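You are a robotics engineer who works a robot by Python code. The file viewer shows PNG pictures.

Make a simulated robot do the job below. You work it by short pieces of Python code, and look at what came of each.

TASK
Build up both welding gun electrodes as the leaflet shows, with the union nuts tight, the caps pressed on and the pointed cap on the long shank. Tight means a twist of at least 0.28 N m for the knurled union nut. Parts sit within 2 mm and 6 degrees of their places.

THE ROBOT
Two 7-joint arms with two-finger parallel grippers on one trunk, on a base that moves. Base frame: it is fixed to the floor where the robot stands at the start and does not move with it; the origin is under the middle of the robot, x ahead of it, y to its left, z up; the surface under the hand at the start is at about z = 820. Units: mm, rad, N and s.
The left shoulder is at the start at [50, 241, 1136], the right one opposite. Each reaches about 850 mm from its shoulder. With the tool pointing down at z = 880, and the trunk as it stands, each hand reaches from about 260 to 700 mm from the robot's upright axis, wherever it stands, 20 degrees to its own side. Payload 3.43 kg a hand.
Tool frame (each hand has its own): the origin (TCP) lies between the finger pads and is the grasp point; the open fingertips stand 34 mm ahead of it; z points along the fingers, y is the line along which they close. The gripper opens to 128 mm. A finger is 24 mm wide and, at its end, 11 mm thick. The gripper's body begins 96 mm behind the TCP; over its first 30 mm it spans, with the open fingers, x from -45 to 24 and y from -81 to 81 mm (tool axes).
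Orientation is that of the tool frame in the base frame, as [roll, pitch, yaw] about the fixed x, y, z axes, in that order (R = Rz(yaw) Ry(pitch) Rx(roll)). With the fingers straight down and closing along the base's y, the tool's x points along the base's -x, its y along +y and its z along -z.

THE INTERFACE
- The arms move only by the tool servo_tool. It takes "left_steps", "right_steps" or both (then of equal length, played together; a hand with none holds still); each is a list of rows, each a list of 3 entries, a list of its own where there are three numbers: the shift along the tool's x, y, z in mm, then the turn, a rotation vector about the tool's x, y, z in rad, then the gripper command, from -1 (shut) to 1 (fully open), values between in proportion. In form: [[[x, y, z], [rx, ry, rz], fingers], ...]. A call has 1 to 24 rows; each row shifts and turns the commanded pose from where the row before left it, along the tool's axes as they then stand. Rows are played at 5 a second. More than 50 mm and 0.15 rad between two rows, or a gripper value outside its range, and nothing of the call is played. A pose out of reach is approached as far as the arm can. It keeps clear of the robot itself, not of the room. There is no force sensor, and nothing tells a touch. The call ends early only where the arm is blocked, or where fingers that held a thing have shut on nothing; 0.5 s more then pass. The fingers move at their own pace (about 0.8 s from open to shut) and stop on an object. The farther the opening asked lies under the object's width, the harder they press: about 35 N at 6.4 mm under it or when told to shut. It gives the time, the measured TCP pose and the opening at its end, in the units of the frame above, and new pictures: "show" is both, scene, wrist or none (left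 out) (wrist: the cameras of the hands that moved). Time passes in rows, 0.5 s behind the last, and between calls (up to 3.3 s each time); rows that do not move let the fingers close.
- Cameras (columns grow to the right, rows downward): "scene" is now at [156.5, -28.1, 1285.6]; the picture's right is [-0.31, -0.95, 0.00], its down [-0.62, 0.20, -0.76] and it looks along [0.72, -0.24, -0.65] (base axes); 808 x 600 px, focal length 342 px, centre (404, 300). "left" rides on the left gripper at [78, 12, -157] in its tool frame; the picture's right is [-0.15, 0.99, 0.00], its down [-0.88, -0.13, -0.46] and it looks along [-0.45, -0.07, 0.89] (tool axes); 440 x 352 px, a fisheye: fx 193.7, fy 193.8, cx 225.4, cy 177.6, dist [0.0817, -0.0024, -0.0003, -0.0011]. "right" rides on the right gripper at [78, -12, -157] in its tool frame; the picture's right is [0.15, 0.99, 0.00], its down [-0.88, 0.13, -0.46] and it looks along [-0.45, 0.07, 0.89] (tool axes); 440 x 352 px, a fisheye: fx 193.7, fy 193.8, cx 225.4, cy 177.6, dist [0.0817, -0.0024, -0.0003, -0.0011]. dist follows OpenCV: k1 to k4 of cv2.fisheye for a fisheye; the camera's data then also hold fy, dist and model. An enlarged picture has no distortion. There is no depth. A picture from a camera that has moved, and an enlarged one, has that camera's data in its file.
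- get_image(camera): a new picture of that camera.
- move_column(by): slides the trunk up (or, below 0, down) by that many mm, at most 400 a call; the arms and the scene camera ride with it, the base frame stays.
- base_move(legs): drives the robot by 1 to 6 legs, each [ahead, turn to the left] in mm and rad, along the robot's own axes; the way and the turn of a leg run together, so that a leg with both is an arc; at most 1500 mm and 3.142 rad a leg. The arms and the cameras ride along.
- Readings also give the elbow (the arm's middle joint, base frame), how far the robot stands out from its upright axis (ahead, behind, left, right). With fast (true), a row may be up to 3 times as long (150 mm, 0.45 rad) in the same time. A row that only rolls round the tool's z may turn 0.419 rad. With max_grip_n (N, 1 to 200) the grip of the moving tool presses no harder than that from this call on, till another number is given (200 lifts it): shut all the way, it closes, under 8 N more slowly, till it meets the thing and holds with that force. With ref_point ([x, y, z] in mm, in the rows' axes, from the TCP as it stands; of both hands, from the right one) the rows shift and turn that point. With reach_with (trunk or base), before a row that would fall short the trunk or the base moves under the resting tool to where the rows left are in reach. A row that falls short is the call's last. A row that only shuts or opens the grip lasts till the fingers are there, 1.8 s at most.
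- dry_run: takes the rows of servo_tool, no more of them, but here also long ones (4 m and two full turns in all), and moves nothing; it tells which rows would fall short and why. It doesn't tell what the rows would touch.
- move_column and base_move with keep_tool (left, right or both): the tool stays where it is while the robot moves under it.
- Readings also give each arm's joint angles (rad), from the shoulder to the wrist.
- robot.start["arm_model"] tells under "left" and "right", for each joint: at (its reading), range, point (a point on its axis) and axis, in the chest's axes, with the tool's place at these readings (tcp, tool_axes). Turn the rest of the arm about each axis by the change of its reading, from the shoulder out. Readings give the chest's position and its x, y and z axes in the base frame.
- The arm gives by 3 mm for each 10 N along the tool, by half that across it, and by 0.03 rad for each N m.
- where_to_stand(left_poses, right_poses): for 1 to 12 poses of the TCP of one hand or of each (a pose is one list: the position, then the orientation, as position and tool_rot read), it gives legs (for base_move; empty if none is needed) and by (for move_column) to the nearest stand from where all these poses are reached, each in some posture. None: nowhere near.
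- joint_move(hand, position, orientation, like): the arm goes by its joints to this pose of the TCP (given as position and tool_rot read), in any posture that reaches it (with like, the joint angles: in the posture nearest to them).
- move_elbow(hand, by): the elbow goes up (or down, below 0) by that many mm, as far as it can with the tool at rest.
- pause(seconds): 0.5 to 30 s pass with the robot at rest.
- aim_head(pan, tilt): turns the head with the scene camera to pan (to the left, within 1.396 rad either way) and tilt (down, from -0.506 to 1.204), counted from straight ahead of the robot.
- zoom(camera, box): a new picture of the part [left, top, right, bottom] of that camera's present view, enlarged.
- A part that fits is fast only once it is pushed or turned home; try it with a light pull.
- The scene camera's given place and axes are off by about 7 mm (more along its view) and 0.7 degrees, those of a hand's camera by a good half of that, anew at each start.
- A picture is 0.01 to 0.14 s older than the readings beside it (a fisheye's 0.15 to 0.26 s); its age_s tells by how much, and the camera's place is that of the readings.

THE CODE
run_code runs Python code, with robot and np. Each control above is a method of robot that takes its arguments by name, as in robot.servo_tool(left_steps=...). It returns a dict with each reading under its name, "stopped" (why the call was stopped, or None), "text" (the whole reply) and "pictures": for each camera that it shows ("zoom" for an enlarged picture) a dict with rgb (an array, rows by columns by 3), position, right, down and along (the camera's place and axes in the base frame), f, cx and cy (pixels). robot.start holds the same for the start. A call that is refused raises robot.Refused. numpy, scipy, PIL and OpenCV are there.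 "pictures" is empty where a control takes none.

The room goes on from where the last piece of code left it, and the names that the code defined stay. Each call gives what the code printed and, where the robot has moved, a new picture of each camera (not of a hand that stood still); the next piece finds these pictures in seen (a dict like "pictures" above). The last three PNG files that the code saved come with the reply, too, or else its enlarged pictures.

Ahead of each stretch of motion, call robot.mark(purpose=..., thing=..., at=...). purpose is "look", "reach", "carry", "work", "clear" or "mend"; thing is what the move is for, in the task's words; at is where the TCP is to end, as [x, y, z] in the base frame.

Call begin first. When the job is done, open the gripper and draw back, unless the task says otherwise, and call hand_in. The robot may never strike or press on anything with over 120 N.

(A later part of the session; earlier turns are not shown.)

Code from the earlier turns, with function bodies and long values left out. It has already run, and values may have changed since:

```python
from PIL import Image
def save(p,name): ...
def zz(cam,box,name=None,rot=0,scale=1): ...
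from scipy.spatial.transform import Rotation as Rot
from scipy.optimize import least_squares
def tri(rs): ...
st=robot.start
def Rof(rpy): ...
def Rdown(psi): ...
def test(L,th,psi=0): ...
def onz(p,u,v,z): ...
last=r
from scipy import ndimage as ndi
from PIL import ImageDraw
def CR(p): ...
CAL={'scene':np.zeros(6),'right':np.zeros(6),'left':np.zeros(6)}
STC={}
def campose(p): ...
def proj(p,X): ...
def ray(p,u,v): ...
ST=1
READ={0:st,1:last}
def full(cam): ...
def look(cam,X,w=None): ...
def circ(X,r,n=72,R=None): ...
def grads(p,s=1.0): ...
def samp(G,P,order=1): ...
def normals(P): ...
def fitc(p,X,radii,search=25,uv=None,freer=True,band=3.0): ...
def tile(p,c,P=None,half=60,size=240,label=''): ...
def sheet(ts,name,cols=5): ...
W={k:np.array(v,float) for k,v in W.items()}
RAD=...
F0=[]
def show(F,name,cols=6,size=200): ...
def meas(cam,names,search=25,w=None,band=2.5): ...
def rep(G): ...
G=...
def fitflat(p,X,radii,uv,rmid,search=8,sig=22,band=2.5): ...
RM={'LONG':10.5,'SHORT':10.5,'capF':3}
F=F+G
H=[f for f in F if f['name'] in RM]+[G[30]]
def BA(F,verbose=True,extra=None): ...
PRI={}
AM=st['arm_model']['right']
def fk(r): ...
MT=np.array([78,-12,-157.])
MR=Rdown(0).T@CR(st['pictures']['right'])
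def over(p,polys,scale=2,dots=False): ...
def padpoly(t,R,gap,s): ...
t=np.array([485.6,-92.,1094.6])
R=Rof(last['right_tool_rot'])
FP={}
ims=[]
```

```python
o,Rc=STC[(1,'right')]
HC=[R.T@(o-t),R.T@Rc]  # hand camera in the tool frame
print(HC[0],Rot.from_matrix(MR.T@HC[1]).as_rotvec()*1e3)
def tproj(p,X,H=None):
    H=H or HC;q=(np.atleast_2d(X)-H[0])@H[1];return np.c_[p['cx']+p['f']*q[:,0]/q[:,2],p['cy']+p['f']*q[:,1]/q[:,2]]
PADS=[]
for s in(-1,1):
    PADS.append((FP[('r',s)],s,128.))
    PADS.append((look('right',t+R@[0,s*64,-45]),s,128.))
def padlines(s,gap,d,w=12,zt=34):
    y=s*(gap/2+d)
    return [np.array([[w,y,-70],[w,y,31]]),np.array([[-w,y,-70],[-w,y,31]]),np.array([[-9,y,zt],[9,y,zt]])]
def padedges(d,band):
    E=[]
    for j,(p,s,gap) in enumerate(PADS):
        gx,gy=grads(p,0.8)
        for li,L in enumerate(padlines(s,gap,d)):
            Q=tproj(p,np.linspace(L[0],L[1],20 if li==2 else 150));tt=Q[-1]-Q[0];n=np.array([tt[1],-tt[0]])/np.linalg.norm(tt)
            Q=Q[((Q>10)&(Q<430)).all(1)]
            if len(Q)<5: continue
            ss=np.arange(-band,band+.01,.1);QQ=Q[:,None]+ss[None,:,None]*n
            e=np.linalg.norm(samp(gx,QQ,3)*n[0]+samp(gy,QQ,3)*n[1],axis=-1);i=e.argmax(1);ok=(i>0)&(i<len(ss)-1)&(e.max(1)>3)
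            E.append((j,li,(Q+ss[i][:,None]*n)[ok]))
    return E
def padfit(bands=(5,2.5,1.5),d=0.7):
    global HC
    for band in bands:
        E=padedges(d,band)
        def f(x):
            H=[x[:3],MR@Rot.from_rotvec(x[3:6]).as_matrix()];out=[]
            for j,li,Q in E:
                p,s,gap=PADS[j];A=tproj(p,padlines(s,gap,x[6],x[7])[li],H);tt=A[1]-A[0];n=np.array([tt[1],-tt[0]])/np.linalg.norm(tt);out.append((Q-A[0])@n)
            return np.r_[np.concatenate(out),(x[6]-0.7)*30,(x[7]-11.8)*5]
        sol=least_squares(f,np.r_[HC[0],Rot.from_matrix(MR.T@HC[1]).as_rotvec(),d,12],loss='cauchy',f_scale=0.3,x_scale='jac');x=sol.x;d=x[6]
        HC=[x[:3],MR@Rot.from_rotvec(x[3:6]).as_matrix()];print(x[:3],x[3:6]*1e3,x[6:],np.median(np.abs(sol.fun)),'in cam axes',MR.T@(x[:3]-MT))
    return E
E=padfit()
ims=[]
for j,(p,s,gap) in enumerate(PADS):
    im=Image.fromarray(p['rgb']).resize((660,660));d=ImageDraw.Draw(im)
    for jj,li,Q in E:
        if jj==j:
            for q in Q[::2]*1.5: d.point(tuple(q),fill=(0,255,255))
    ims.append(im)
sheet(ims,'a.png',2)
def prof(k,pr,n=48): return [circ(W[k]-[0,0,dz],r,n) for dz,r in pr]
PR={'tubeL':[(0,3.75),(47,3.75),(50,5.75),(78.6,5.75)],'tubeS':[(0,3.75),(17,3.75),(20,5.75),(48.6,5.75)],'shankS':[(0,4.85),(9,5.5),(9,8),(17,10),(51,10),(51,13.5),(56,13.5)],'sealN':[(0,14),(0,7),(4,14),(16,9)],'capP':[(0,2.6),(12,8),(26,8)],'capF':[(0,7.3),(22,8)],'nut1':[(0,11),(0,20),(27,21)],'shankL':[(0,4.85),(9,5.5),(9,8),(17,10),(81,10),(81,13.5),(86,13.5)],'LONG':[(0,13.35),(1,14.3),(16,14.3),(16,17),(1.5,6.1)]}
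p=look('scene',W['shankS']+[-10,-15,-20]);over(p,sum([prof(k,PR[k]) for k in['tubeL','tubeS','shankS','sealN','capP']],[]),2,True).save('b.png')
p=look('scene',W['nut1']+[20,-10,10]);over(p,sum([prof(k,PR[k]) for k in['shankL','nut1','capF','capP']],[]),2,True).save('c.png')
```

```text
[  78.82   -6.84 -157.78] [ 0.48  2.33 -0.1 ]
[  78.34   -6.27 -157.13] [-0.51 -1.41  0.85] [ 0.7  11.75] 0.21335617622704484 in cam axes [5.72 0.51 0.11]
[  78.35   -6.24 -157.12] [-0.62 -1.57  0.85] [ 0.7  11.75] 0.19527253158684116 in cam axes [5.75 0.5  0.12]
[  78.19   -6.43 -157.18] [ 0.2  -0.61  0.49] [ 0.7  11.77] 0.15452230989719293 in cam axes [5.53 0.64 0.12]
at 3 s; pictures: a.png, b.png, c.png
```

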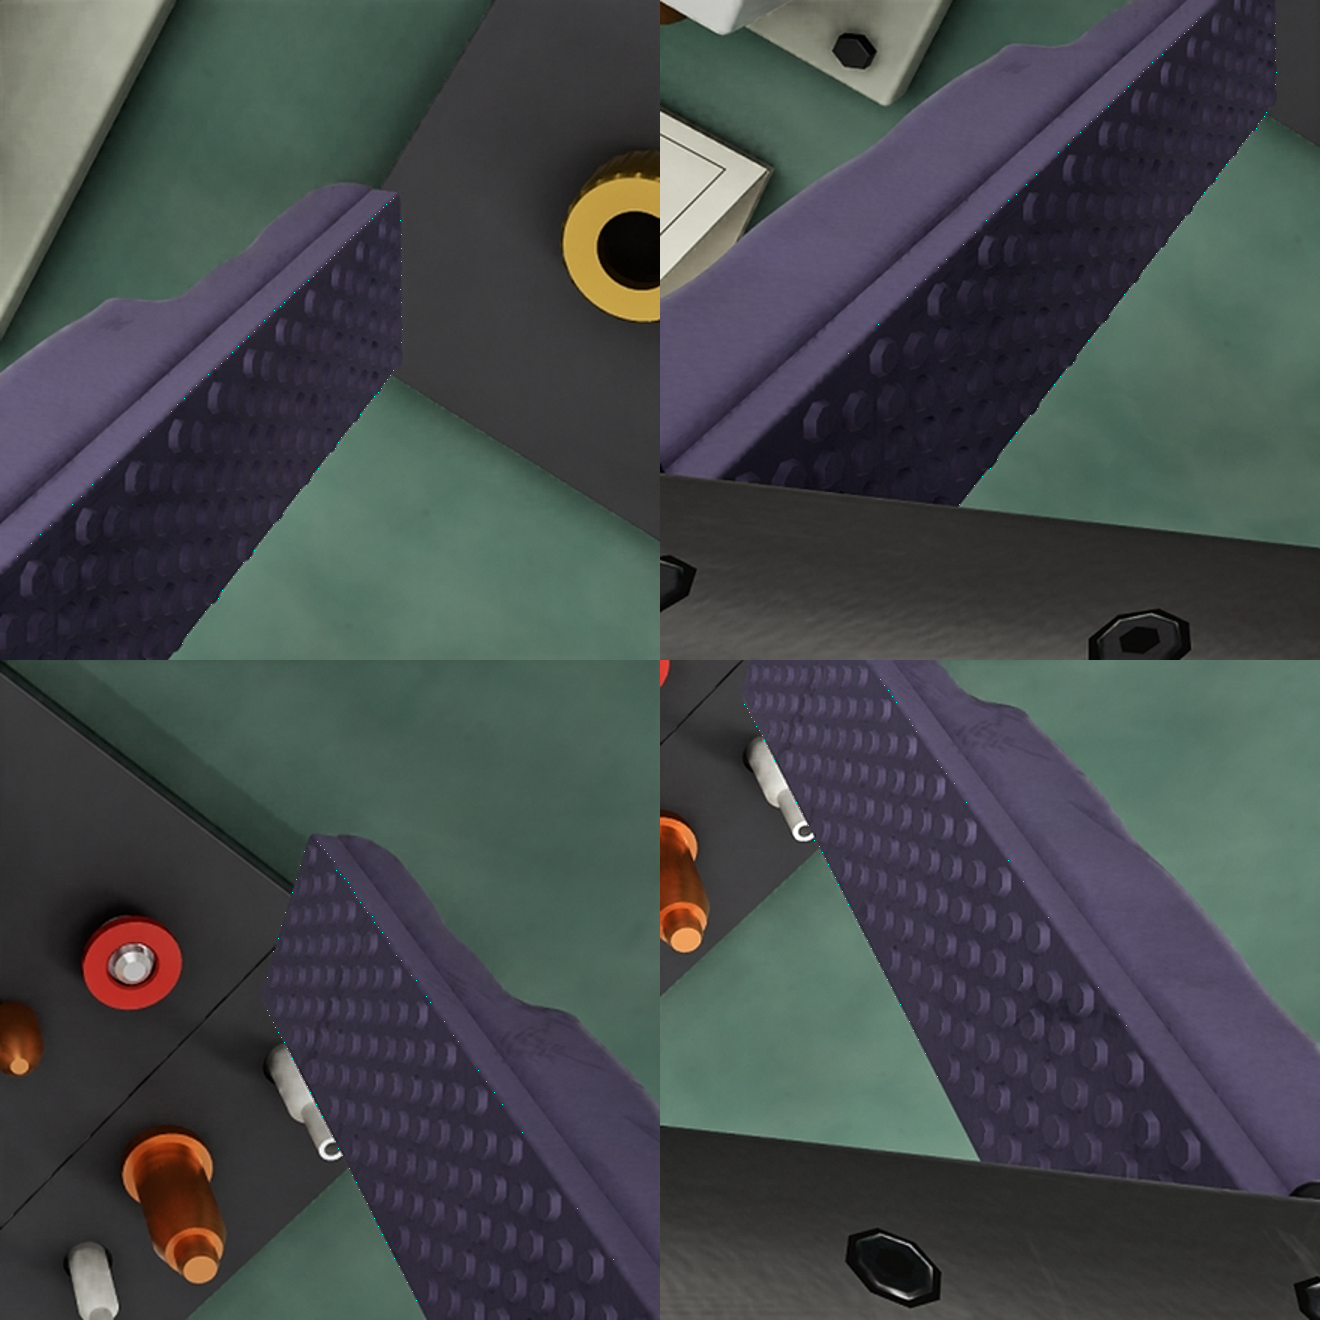

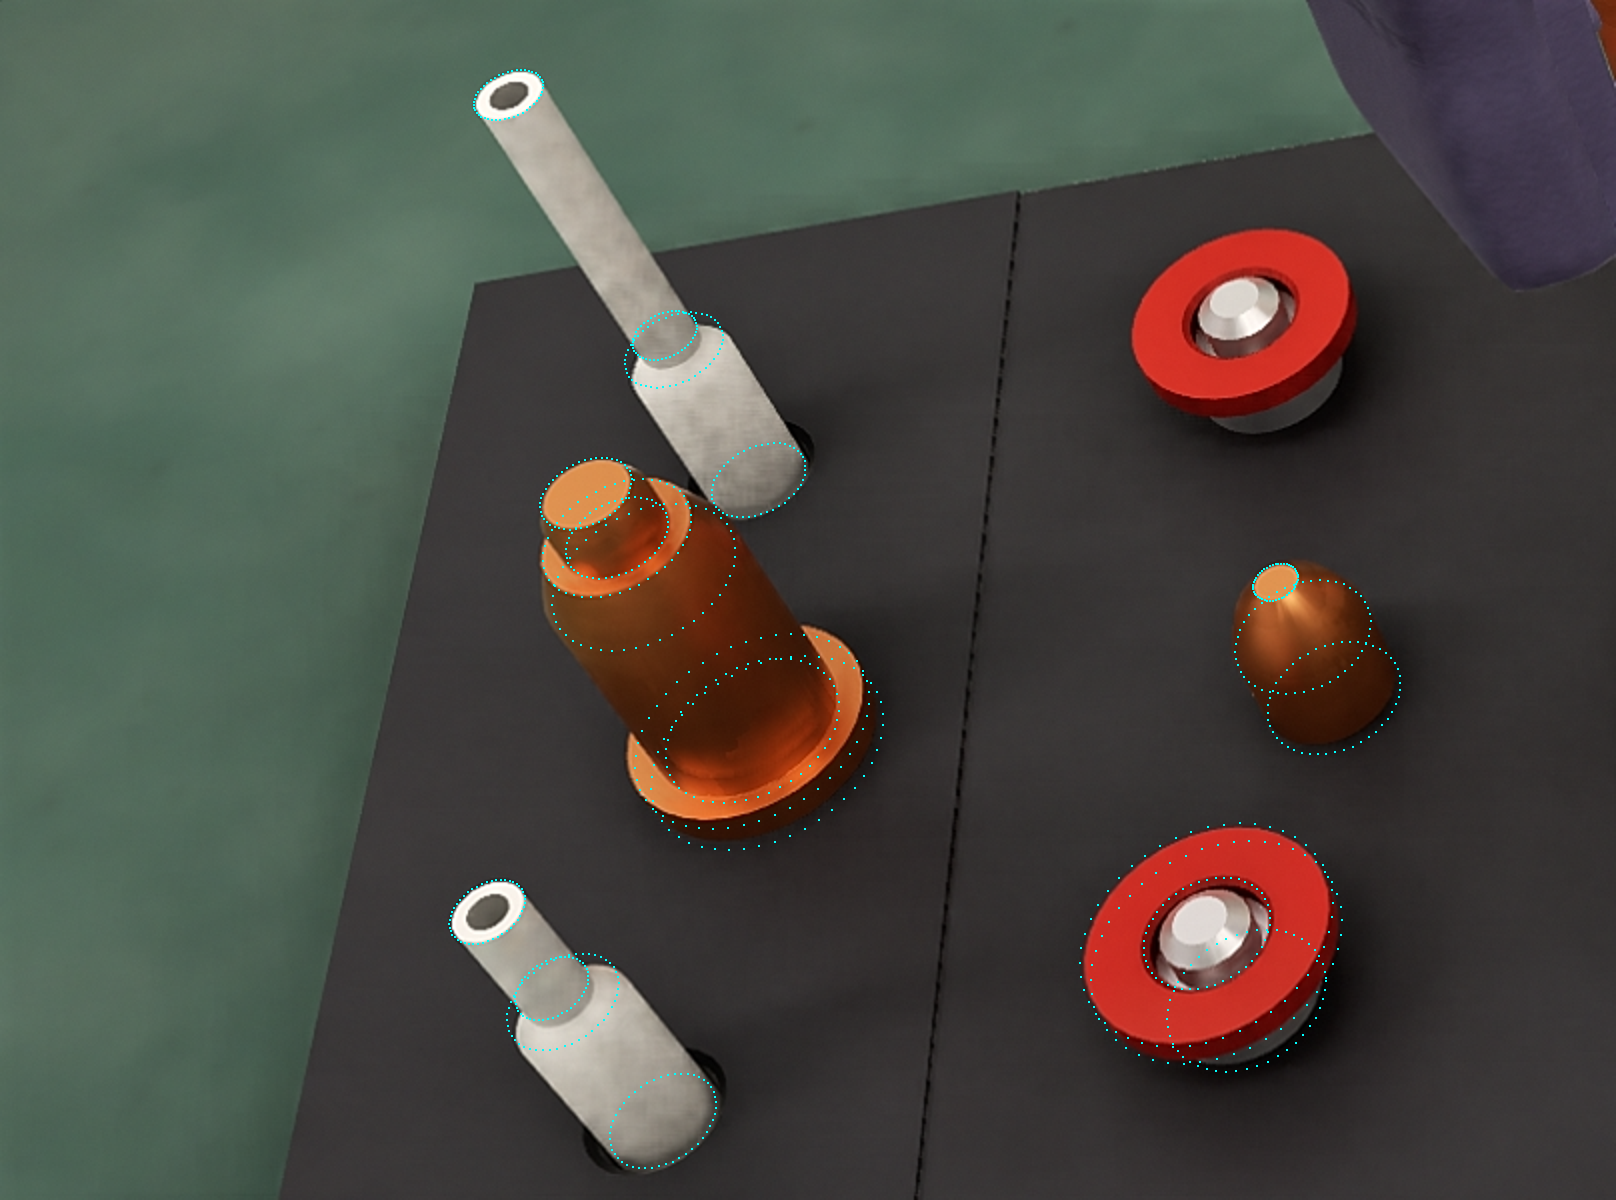

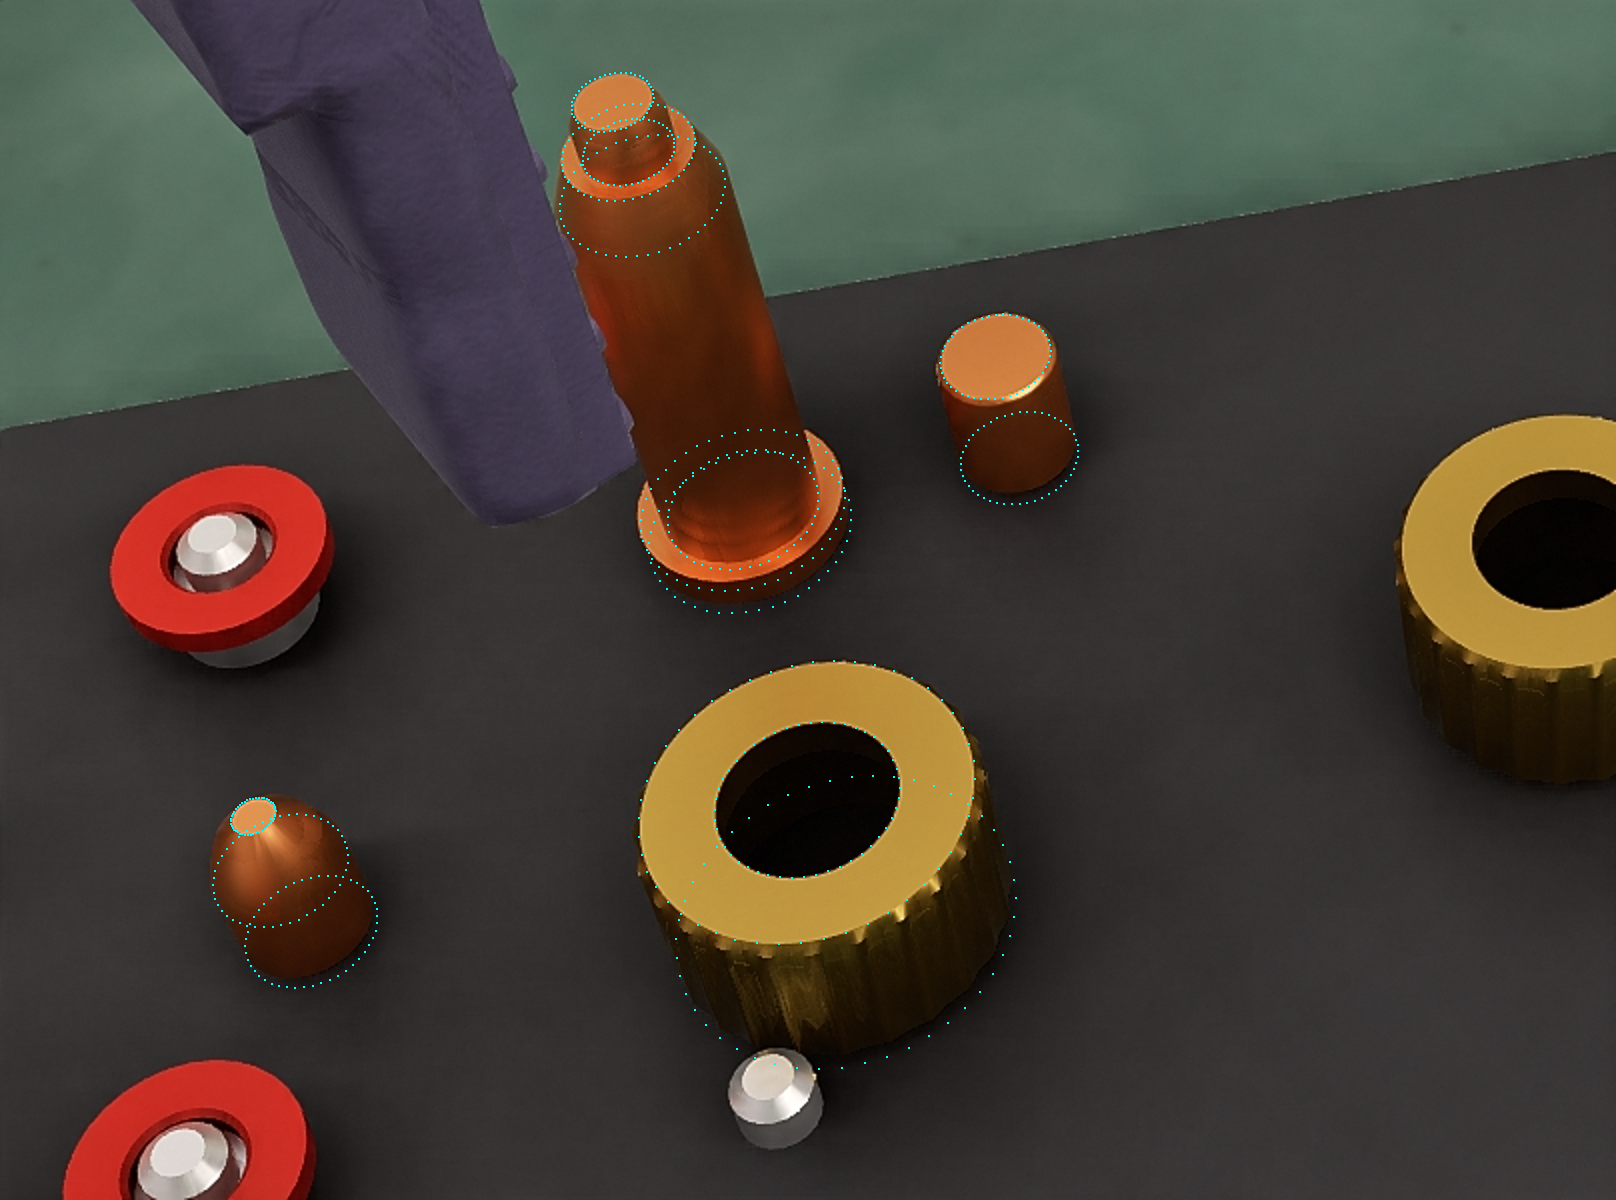

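```python
def toolread(r):
    t1=np.array(r['right_position']);R1=Rof(r['right_tool_rot']);t2,R2=fk(r)
    return t1,Rot.from_matrix([R1,R2]).mean().as_matrix()
def setpri(s_):
    t,R=toolread(READ[s_]);PRI[(s_,'right')]=(t+R@HC[0],R@HC[1])
for s_ in(0,1): setpri(s_)
CAL['right']=np.zeros(6)
def EX(c,D): return c[1]/np.array([.3,.3,.5,.002,.002,.002])
BA(F,extra=EX)
def newst(r):
    global ST,last
    ST+=1;READ[ST]=r;last=r;setpri(ST)
    o,R=PRI[(ST,'right')];c=CAL['right'];STC[(ST,'right')]=(o+R@c[:3],R@Rot.from_rotvec(c[3:]).as_matrix())
def hcal():
    c=CAL['right'];return [HC[0]+HC[1]@c[:3],HC[1]@Rot.from_rotvec(c[3:]).as_matrix()]
def toolvis(s_=None):
    o,Rc=STC[(ST if s_ is None else s_,'right')];H=hcal();R=Rc@H[1].T;return o-R@H[0],R
PSI=-0.314
CP,CRot=toolvis();CG=1.0;CMD={}
def gcmd(gap): return gap/64-1
def rounded(pts,rad):
    pts=[np.array(q,float) for q in pts];out=[pts[0]]
    for i in range(1,len(pts)-1):
        a,b,c=pts[i-1:i+2];la,lc=np.linalg.norm(a-b),np.linalg.norm(c-b);r_=rad[i-1] if hasattr(rad,'__len__') else rad
        A=b+(a-b)/la*min(r_,la*(0.8 if i==1 else .5));C=b+(c-b)/lc*min(r_,lc*(0.8 if i==len(pts)-2 else .5))
        out+=[(1-s)**2*A+2*s*(1-s)*b+s*s*C for s in np.linspace(0,1,15)]
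    out.append(pts[-1]);return np.array(out)
def timed(P,vmax=45,acc=11,dec=9):
    d=np.r_[0,np.cumsum(np.linalg.norm(np.diff(P,axis=0),axis=1))];L=d[-1]
    s=np.linspace(0,L,2001);m=(s[1:]+s[:-1])/2;v=np.minimum(vmax,np.minimum(np.sqrt(2*acc*m),np.sqrt(2*dec*(L-m))))
    T=np.r_[0,np.cumsum(np.diff(s)/v)];n=max(1,int(np.ceil(T[-1])));ss=np.interp(np.arange(1,n+1)*T[-1]/n,T,s)
    return np.stack([np.interp(ss,d,P[:,i]) for i in range(3)],1),ss/L
def plan(pts,R=None,g=None,rad=45,start=None,gfrom=0,**kw):
    p0,R0,g0=start or (CP,CRot,CG)
    P,u=timed(rounded([p0]+list(pts),rad),**kw);R=R0 if R is None else R;g=g0 if g is None else g
    w=Rot.from_matrix(R0.T@R).as_rotvec()
    return [(q,R0@Rot.from_rotvec(w*min(1,x/0.9)).as_matrix(),g if x>=gfrom else g0) for q,x in zip(P,u)]
def torows(poses):
    p,R=CP,CRot;rows=[]
    for q,Rq,g in poses:
        rows.append([[float(x) for x in R.T@(q-p)],[float(x) for x in Rot.from_matrix(R.T@Rq).as_rotvec()],float(g)]);p,R=q,Rq
    return rows
def tilt(R): return R[:2,2]*1e3
def yaw(R): return np.arctan2(-R[1,0],-R[0,0])
def run(poses,**kw):
    global CP,CRot,CG
    r=robot.servo_tool(right_steps=torows(poses),**kw);CP,CRot,CG=poses[-1];newst(r);CMD[ST]=(CP,CRot)
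    t,R=toolread(r)
    print('st',ST,'rows',len(poses),'t',r['time_s'],'stopped',r['stopped'],'cmd',CP,'read-cmd',t-CP,'fk-cmd',fk(r)[0]-CP,'rot',Rot.from_matrix(R@CRot.T).as_rotvec()*1e3,'gap',r['right_finger_gap'],'chest',r['chest position'],'q',r['right_joint angles'])
    return r
print(CP,tilt(CRot),yaw(CRot))
x=W['tubeL']
ps=plan([x+[0,0,105],x+[0,0,52]],R=Rdown(PSI),g=gcmd(30));n=len(ps)
u=np.diff((1-np.cos(np.linspace(0,np.pi,n-2)))/2).tolist()+[0,0,0]
ls=[[[50*a,165*a,25*a],[0,0,0],1] for a in u]
print(n,robot.dry_run(right_steps=torows(ps),left_steps=ls)['text'])
robot.mark(purpose="reach",thing="long tube",at=list(x+[0,0,4]))
r=run(ps,left_steps=ls);print(r['text'])
```

```text
BA rms 0.30779069412662674 []
scene [-3.26 -2.52 -3.25 -3.11  2.65  4.5 ] [0.88 1.02 0.9  1.92 1.98 1.72]
right [ 0.04 -0.01 -0.04  0.71  0.55 -0.5 ] [0.3  0.3  0.49 1.5  1.5  1.6 ]
left [-6.88  1.54  5.72  3.5  -5.19 -1.42] [1.5  1.23 1.16 2.22 2.02 1.88]
(0, 'left') [ 0.04 -0.39  0.06 -0.11 -0.24 -0.45]
(0, 'right') [-0.17 -0.01 -0.73 -0.19  0.76  0.15]
(0, 'scene') [-0.06  0.04  0.07  0.1   0.09 -0.13]
(1, 'left') [ 0.15 -0.08 -0.22 -0.15  0.39  0.4 ]
(1, 'right') [ 0.11  0.11  0.77  0.33 -0.54 -0.03]
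(1, 'scene') [ 0.07 -0.01 -0.03 -0.07 -0.05  0.06]
LONG [ 462.16 -327.75  918.37] [0.96 1.08 1.45]
SHORT [ 426.07 -442.36  948.48] [1.   1.44 1.39]
capF [629.19 -93.76 854.41] [1.47 0.89 1.74]
capP [604.83  11.13 858.53] [1.32 1.   1.65]
nut1 [572.56 -47.03 859.62] [1.2  0.87 1.61]
nut2 [ 560.95 -142.86  859.64] [1.17 0.82 1.61]
pegE [550.26 -30.45 842.83] [1.17 0.89 1.68]
sealF [655.64   4.4  848.57] [1.52 1.03 1.68]
sealN [569.86  31.47 848.57] [1.22 1.02 1.68]
shankL [636.16 -57.46 918.08] [1.36 0.87 1.44]
shankS [632.91  73.34 888.25] [1.41 1.14 1.57]
tubeL [674.99  66.38 910.65] [1.55 1.15 1.53]
tubeS [589.23  93.42 880.69] [1.29 1.17 1.59]
[ 485.2   -92.94 1094.41] [-0.   -1.32] 0.19368478834012623
12 every row is in reach
st 2 rows 12 t 5.7 stopped None cmd [674.99  66.38 962.65] read-cmd [0.91 2.42 0.45] fk-cmd [1.22 1.84 0.49] rot [ 0.72 -0.07  3.51] gap 30.3 chest [128.1, 11.4, 1136.1] q [1.731, 0.188, -1.632, 1.124, -1.415, 1.609, -1.703]
time_s: 5.7
left_position: [430.6, 377.3, 1096.5]
left_tool_rot: [-3.141, -0.001, -2.946]
left_finger_gap: 127.8
left_joint angles: [2.108, 1.103, -1.557, 1.936, -1.147, 1.936, -2.227]
left_elbow: [212.8, 548.8, 1218.3]
right_position: [675.9, 68.8, 963.1]
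right_tool_rot: [-3.141, 0.0, 2.831]
right_finger_gap: 30.3
right_joint angles: [1.731, 0.188, -1.632, 1.124, -1.415, 1.609, -1.703]
right_elbow: [531.3, -194.1, 1185.2]
left joints allow a turn about the tool's z of: [0.698, -5.411]
right joints allow a turn about the tool's z of: [4.712, -1.222]
trunk travel left (down, up): [-308.0, 93.0]
robot x, y, heading: [126.9, 12.5, 0.194]
stands out: [601.0, 280.0, 572.0, 344.0]
chest position: [128.1, 11.4, 1136.1]
chest axes: [[0.9813, 0.1927, 0.0], [-0.1927, 0.9813, 0.0], [0.0, 0.0, 1.0]]
head pan, tilt: [-0.721, 0.798]
at 6 s; pictures: scene, right, left
```

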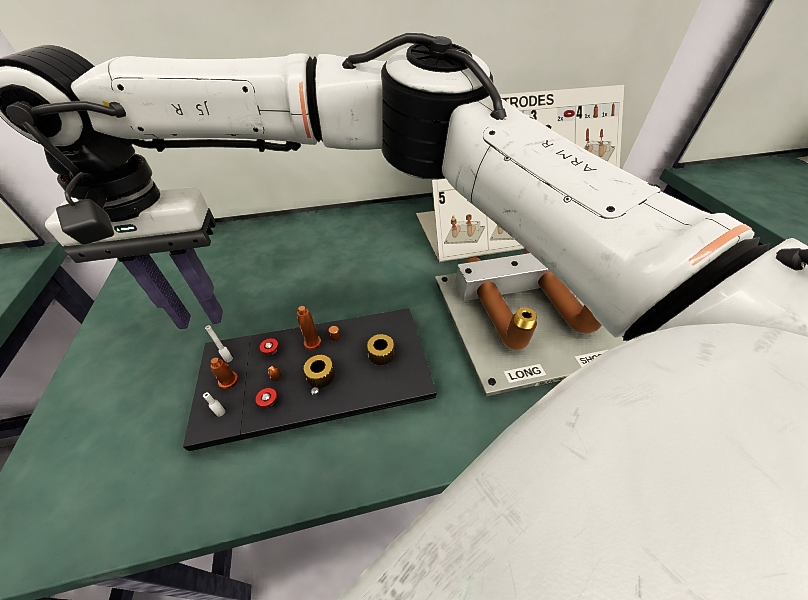

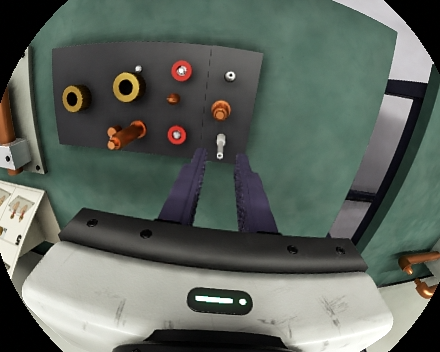

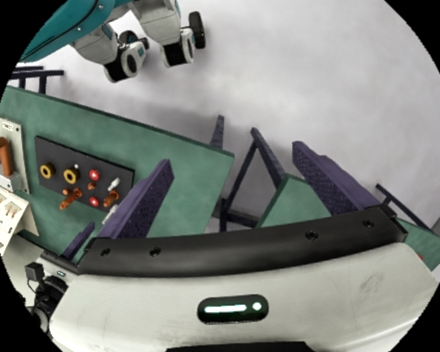

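```python
def meas(cam,names,search=20,w=None,band=2.5,maxrms=0.6):
    out=[]
    for k in names:
        uv=proj(full(cam),W[k])[0]
        if cam!='scene' and not(15<uv[0]<425 and 15<uv[1]<337): print('out of view',k);continue
        p=look(cam,W[k],w);c=proj(p,W[k])[0]
        try:
            f=fitc(p,W[k],RAD[k],search=search,band=band)
            if k in RM: f=fitflat(p,W[k],RAD[k],f['uv'],RM[k],sig=14)
        except Exception as e: print('fail',k,e);continue
        f['name']=k;f['off']=f['uv']-c
        if f['frac']>0.8 and f['rms']<maxrms and np.all(np.abs(f['r']-RAD[k])<0.5): out.append(f)
        else: print('rejected',k,f['off'],f['r'],f['rms'],f['frac'])
    return out
G=meas('right',['tubeL','tubeS','shankS','shankL','sealF','sealN','capP','nut1','nut2','pegE'])
rep(G);show(G,'a.png');F+=G;BA(F,extra=EX)
t,R=toolvis();print(t,tilt(R),yaw(R),'tube in tool',R.T@(W['tubeL']-t))
print({a:np.array(b).tolist() for a,b in full('scene').items() if a in('position','along')})
STC[(ST,'scene')]=STC[(1,'scene')]
rep(meas('scene',['nut2','tubeS']))
p=look('right',t+R@[0,0,25]);over(p,[padpoly(t,R,30.3+1.4,s) for s in(-1,1)],2).save('b.png')
p=zz('scene',[520,85,655,185],'c.png',0,1.5)
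```

```text
0 tubeL right [6.45 5.86] [3.55 2.13] 0.11 0.99
1 tubeS right [5.5  3.33] [3.54 2.12] 0.11 1.0
2 shankS right [6.21 4.93] [4.62] 0.08 1.0
3 shankL right [2.72 4.29] [4.65] 0.05 1.0
4 sealF right [4.06 3.79] [13.55] 0.08 1.0
5 sealN right [3.78 2.63] [13.59] 0.09 1.0
6 capP right [3.38 2.77] [2.52] 0.03 1.0
7 nut1 right [2.48 2.58] [10.99] 0.04 1.0
8 nut2 right [1.26 2.04] [10.96] 0.03 1.0
9 pegE right [2.74 2.47] [3.01] 0.06 1.0
BA rms 0.33914475681363 []
scene [-3.32 -2.98 -3.77 -2.83  1.49  4.95] [0.81 0.88 0.8  1.58 1.52 1.47]
right [-0.01  0.02  0.02 -0.44  0.96 -0.51] [0.29 0.29 0.49 1.1  1.04 1.32]
left [-6.21  2.18  4.9   2.87 -4.32 -1.28] [0.99 1.05 1.05 1.88 1.78 1.58]
(0, 'right') [-0.2   0.05 -0.43 -0.09  0.58  0.39]
(0, 'scene') [-0.08 -0.04  0.04  0.06  0.04 -0.12]
(1, 'left') [ 0.31  0.02 -0.16 -0.2   0.23  0.36]
(1, 'right') [ 0.3   0.25  1.39  0.42 -0.74  0.04]
(1, 'scene') [ 0.12  0.06 -0.   -0.01 -0.01  0.06]
(2, 'right') [-0.17 -0.21 -0.52 -0.02  0.16 -0.27]
LONG [ 462.91 -327.63  918.44] [0.67 0.7  0.88]
SHORT [ 426.75 -442.32  948.55] [0.78 0.92 0.95]
capF [630.33 -93.21 854.49] [0.77 0.56 0.98]
capP [605.75  11.86 858.83] [0.61 0.55 0.81]
nut1 [573.53 -46.43 859.73] [0.59 0.53 0.81]
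nut2 [ 561.94 -142.42  859.7 ] [0.6  0.54 0.81]
pegE [551.28 -29.81 842.8 ] [0.59 0.54 0.82]
sealF [656.79   5.15 848.73] [0.66 0.58 0.83]
sealN [570.84  32.25 848.68] [0.6  0.56 0.82]
shankL [637.21 -56.9  918.38] [0.59 0.52 0.76]
shankS [634.1   74.23 888.39] [0.62 0.58 0.8 ]
tubeL [676.17  67.24 910.95] [0.64 0.58 0.8 ]
tubeS [590.22  94.3  880.91] [0.61 0.58 0.79]
[675.7   68.57 962.57] [-0.08  0.7 ] -0.3107556897905793 tube in tool [-0.87 -1.16 51.62]
{'position': [271.1, -17.9, 1276.8], 'along': [0.603, -0.3513, -0.7162]}
0 nut2 scene [-0.17 -1.44] [10.93] 0.08 1.0
1 tubeS scene [-1.19 -1.36] [3.58 2.11] 0.12 0.99
at 6 s; pictures: a.png, b.png, c.png
```

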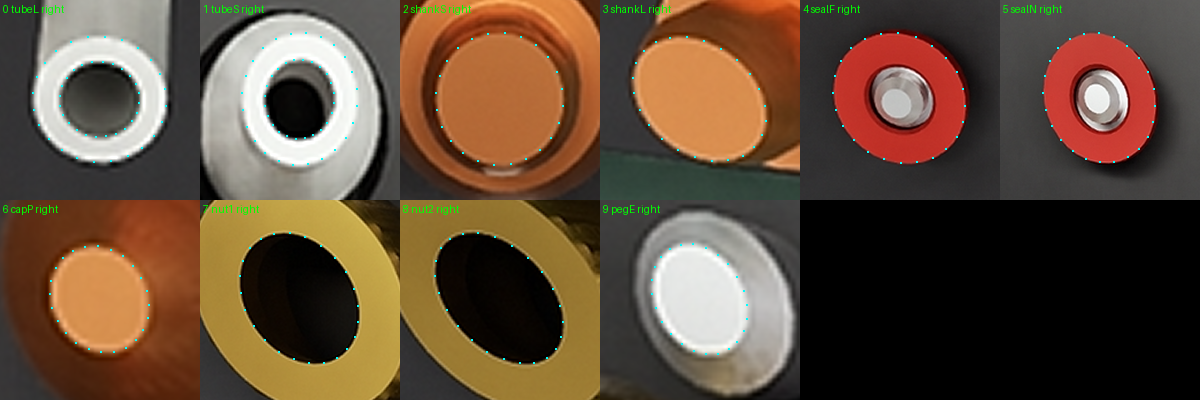

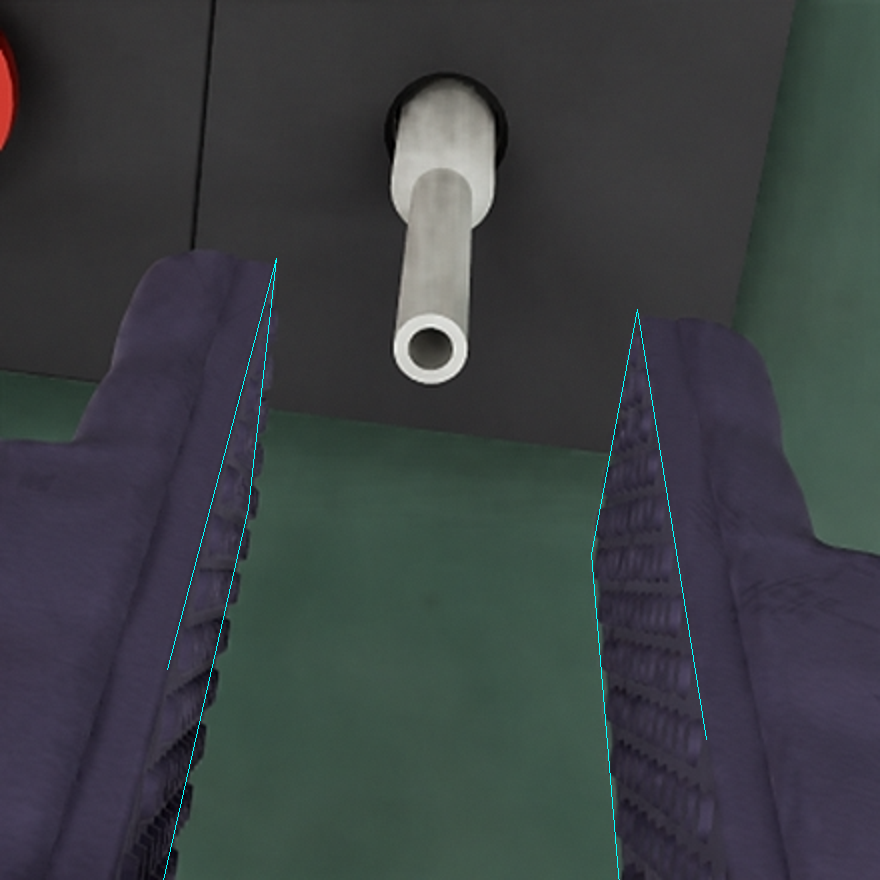

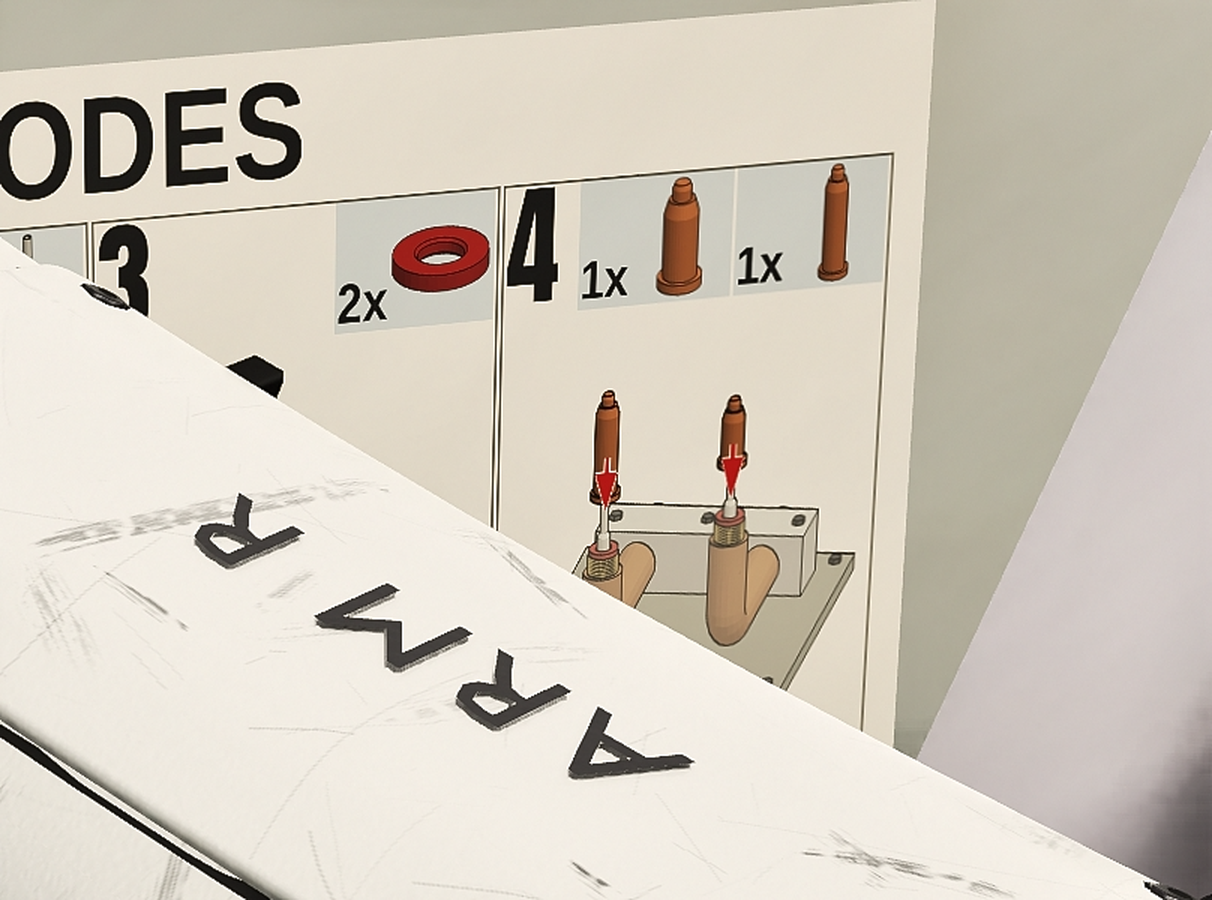

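```python
RAD.update({'tubeL':[3.55,2.1],'tubeS':[3.55,2.1],'shankS':[4.63],'shankL':[4.63],'sealF':[13.55],'sealN':[13.55],'capP':[2.52],'pegE':[3.0]})
def rebase():
    global CP,CRot
    t,R=toolvis();print('vis-cmd',t-CP,Rot.from_matrix(R@CRot.T).as_rotvec()*1e3);CP,CRot=t,R
rebase()
RD=Rdown(PSI)
def up(z): return np.array([0,0,float(z)])
def at(k,z): return np.r_[W[k][:2],z]
g=W['tubeL']+up(-1)
ps=plan([g],R=RD,vmax=25,dec=6);ps+=[(g,RD,CG),(g,RD,-1)]
r=run(ps,max_grip_n=20)
G=meas('right',['tubeS','shankS','shankL','sealF','sealN','capP','nut1','nut2']);F+=G;BA(F,False,EX)
t,R=toolvis();print(t-CP,tilt(R))
def held(zt,radii,search=25,xy=(0,0),rm=None):
    """top rim of the held part, in the tool frame, for a given depth along the tool"""
    t,R=toolvis();X=t+R@[xy[0],xy[1],zt];p=look('right',X);f=fitc(p,X,radii,search=search,band=2)
    if rm: f=fitflat(p,X,radii,f['uv'],rm,sig=14)
    f['name']='held';o,d=ray(p,*f['uv']);o=R.T@(o-t);d=R.T@d;h=o+d*(zt-o[2])/d[2]
    print('held',h,'uv',f['uv'],'r',f['r'],'rms',round(f['rms'],2),f['frac']);return h,f
h,f=held((R.T@(W['tubeL']-t))[2],[2.12])
over(f['p'],[circ(t+R@h,3.5)],2,True).save('a.png')
```

```text
vis-cmd [ 0.71  2.19 -0.09] [0.7  0.08 3.24]
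st 3 rows 8 t 9.1 stopped None cmd [676.17  67.24 909.95] read-cmd [-1.37 -1.54  0.95] fk-cmd [-0.93 -2.12  1.84] rot [ 1.54  1.15 -5.31] gap 5.8 chest [128.1, 11.4, 1136.1] q [1.651, 0.206, -1.669, 1.161, -1.464, 1.527, -1.679]
BA rms 0.3558823179329817 []
[-1.1  -1.17  1.3 ] [-0.87  1.75]
held [-0.4   0.05  0.51] uv [220.77 223.86] r [2.13] rms 0.52 0.7638888888888888
at 9 s; pictures: scene, right, a.png
```

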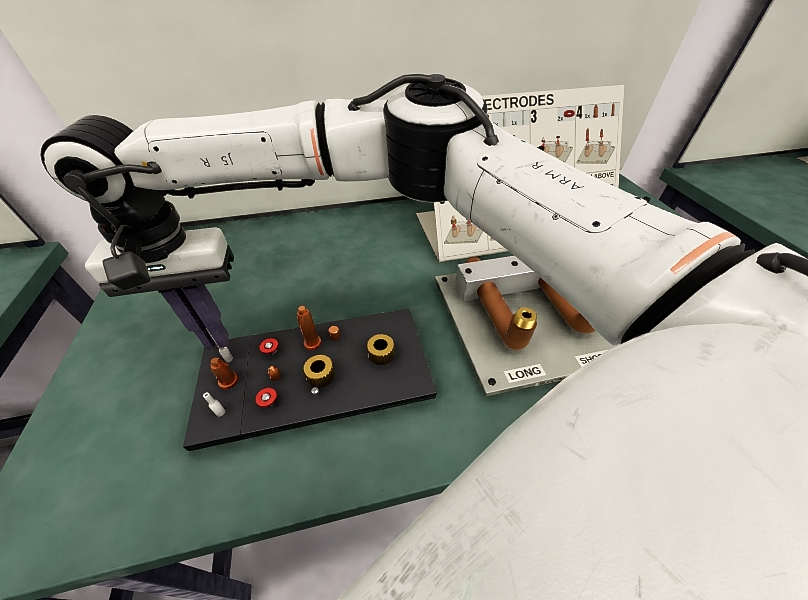

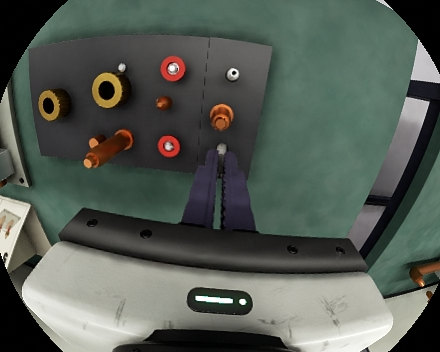

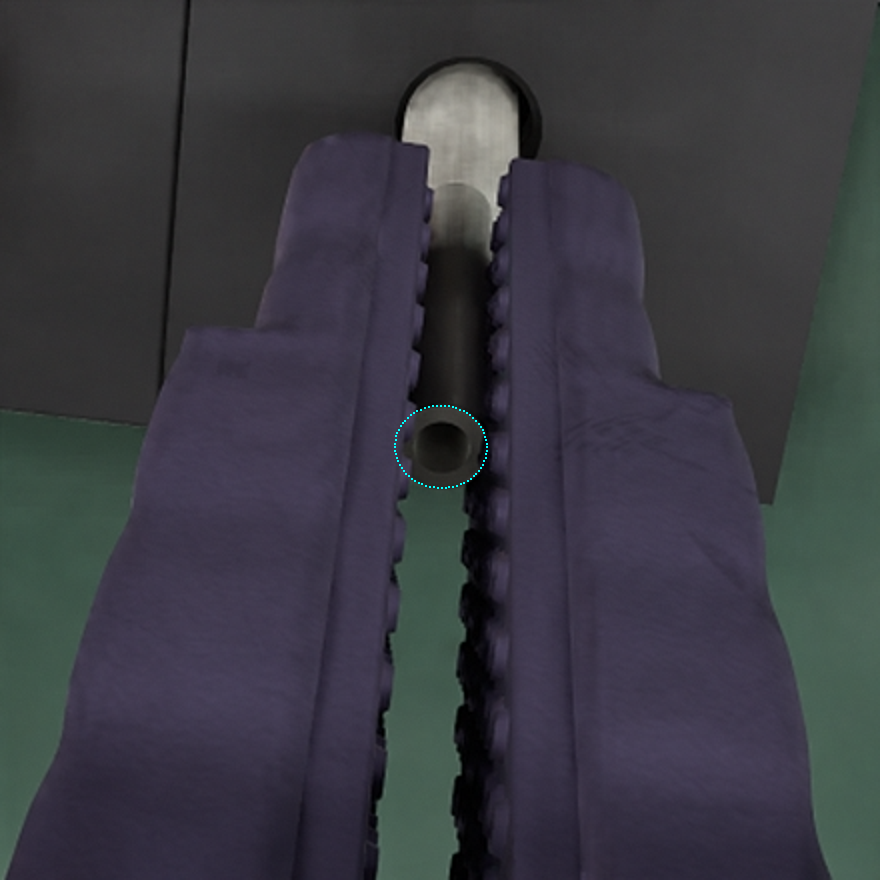

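```python
hT=h.copy()
robot.mark(purpose="carry",thing="long tube",at=list(at('LONG',984)))
ps=plan([at('tubeL',1040),at('LONG',1045),at('LONG',1015)],rad=[60,40])
print(robot.dry_run(right_steps=torows(ps))['text'])
r=run(ps)
G=meas('right',['SHORT','LONG','nut1','nut2','sealN','shankL','sealF'])+meas('scene',['LONG','SHORT','nut1','nut2','shankS','tubeS','shankL'],search=25);rep(G);show(G,'c.png')
t,R=toolvis()
pr=look('right',W['LONG']+up(15));over(pr,[],2).save('a.png')
psn=look('scene',W['LONG']+up(25));over(psn,[],2).save('b.png')
```

```text
every row is in reach
st 4 rows 18 t 13.0 stopped None cmd [ 462.62 -327.7  1015.  ] read-cmd [-1.82 -0.3   1.3 ] fk-cmd [-1.24 -0.42  0.91] rot [ 1.39  1.   -4.53] gap 5.8 chest [128.1, 11.4, 1136.4] q [1.93, 1.691, -1.44, 2.293, -1.264, 1.96, -1.969]
rejected LONG [-1.07 -5.16] [13.16  7.67] 0.2790984087126651 0.7222222222222222
rejected LONG [0.61 0.51] [13.23  7.68] 0.2825741100872315 0.7777777777777778
0 SHORT right [ 1.89 -4.77] [13.12  7.64] 0.25 0.99
1 nut1 right [-2.69 -2.43] [10.9] 0.04 1.0
2 nut2 right [-2.88 -3.55] [10.9] 0.03 1.0
3 sealN right [-2.55 -1.94] [13.53] 0.06 1.0
4 shankL right [-3.   -3.18] [4.6] 0.1 1.0
5 sealF right [-2.24 -2.24] [13.53] 0.05 1.0
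6 SHORT scene [0.54 0.5 ] [13.16  7.73] 0.39 1.0
7 nut1 scene [0.24 0.7 ] [10.94] 0.06 1.0
8 nut2 scene [0.42 0.62] [10.94] 0.07 1.0
9 shankS scene [0.2 0.7] [4.63] 0.07 1.0
10 tubeS scene [0.17 0.69] [3.58 2.11] 0.14 0.99
11 shankL scene [0.16 0.72] [4.63] 0.07 1.0
at 13 s; pictures: scene, right, c.png, a.png, b.png
```

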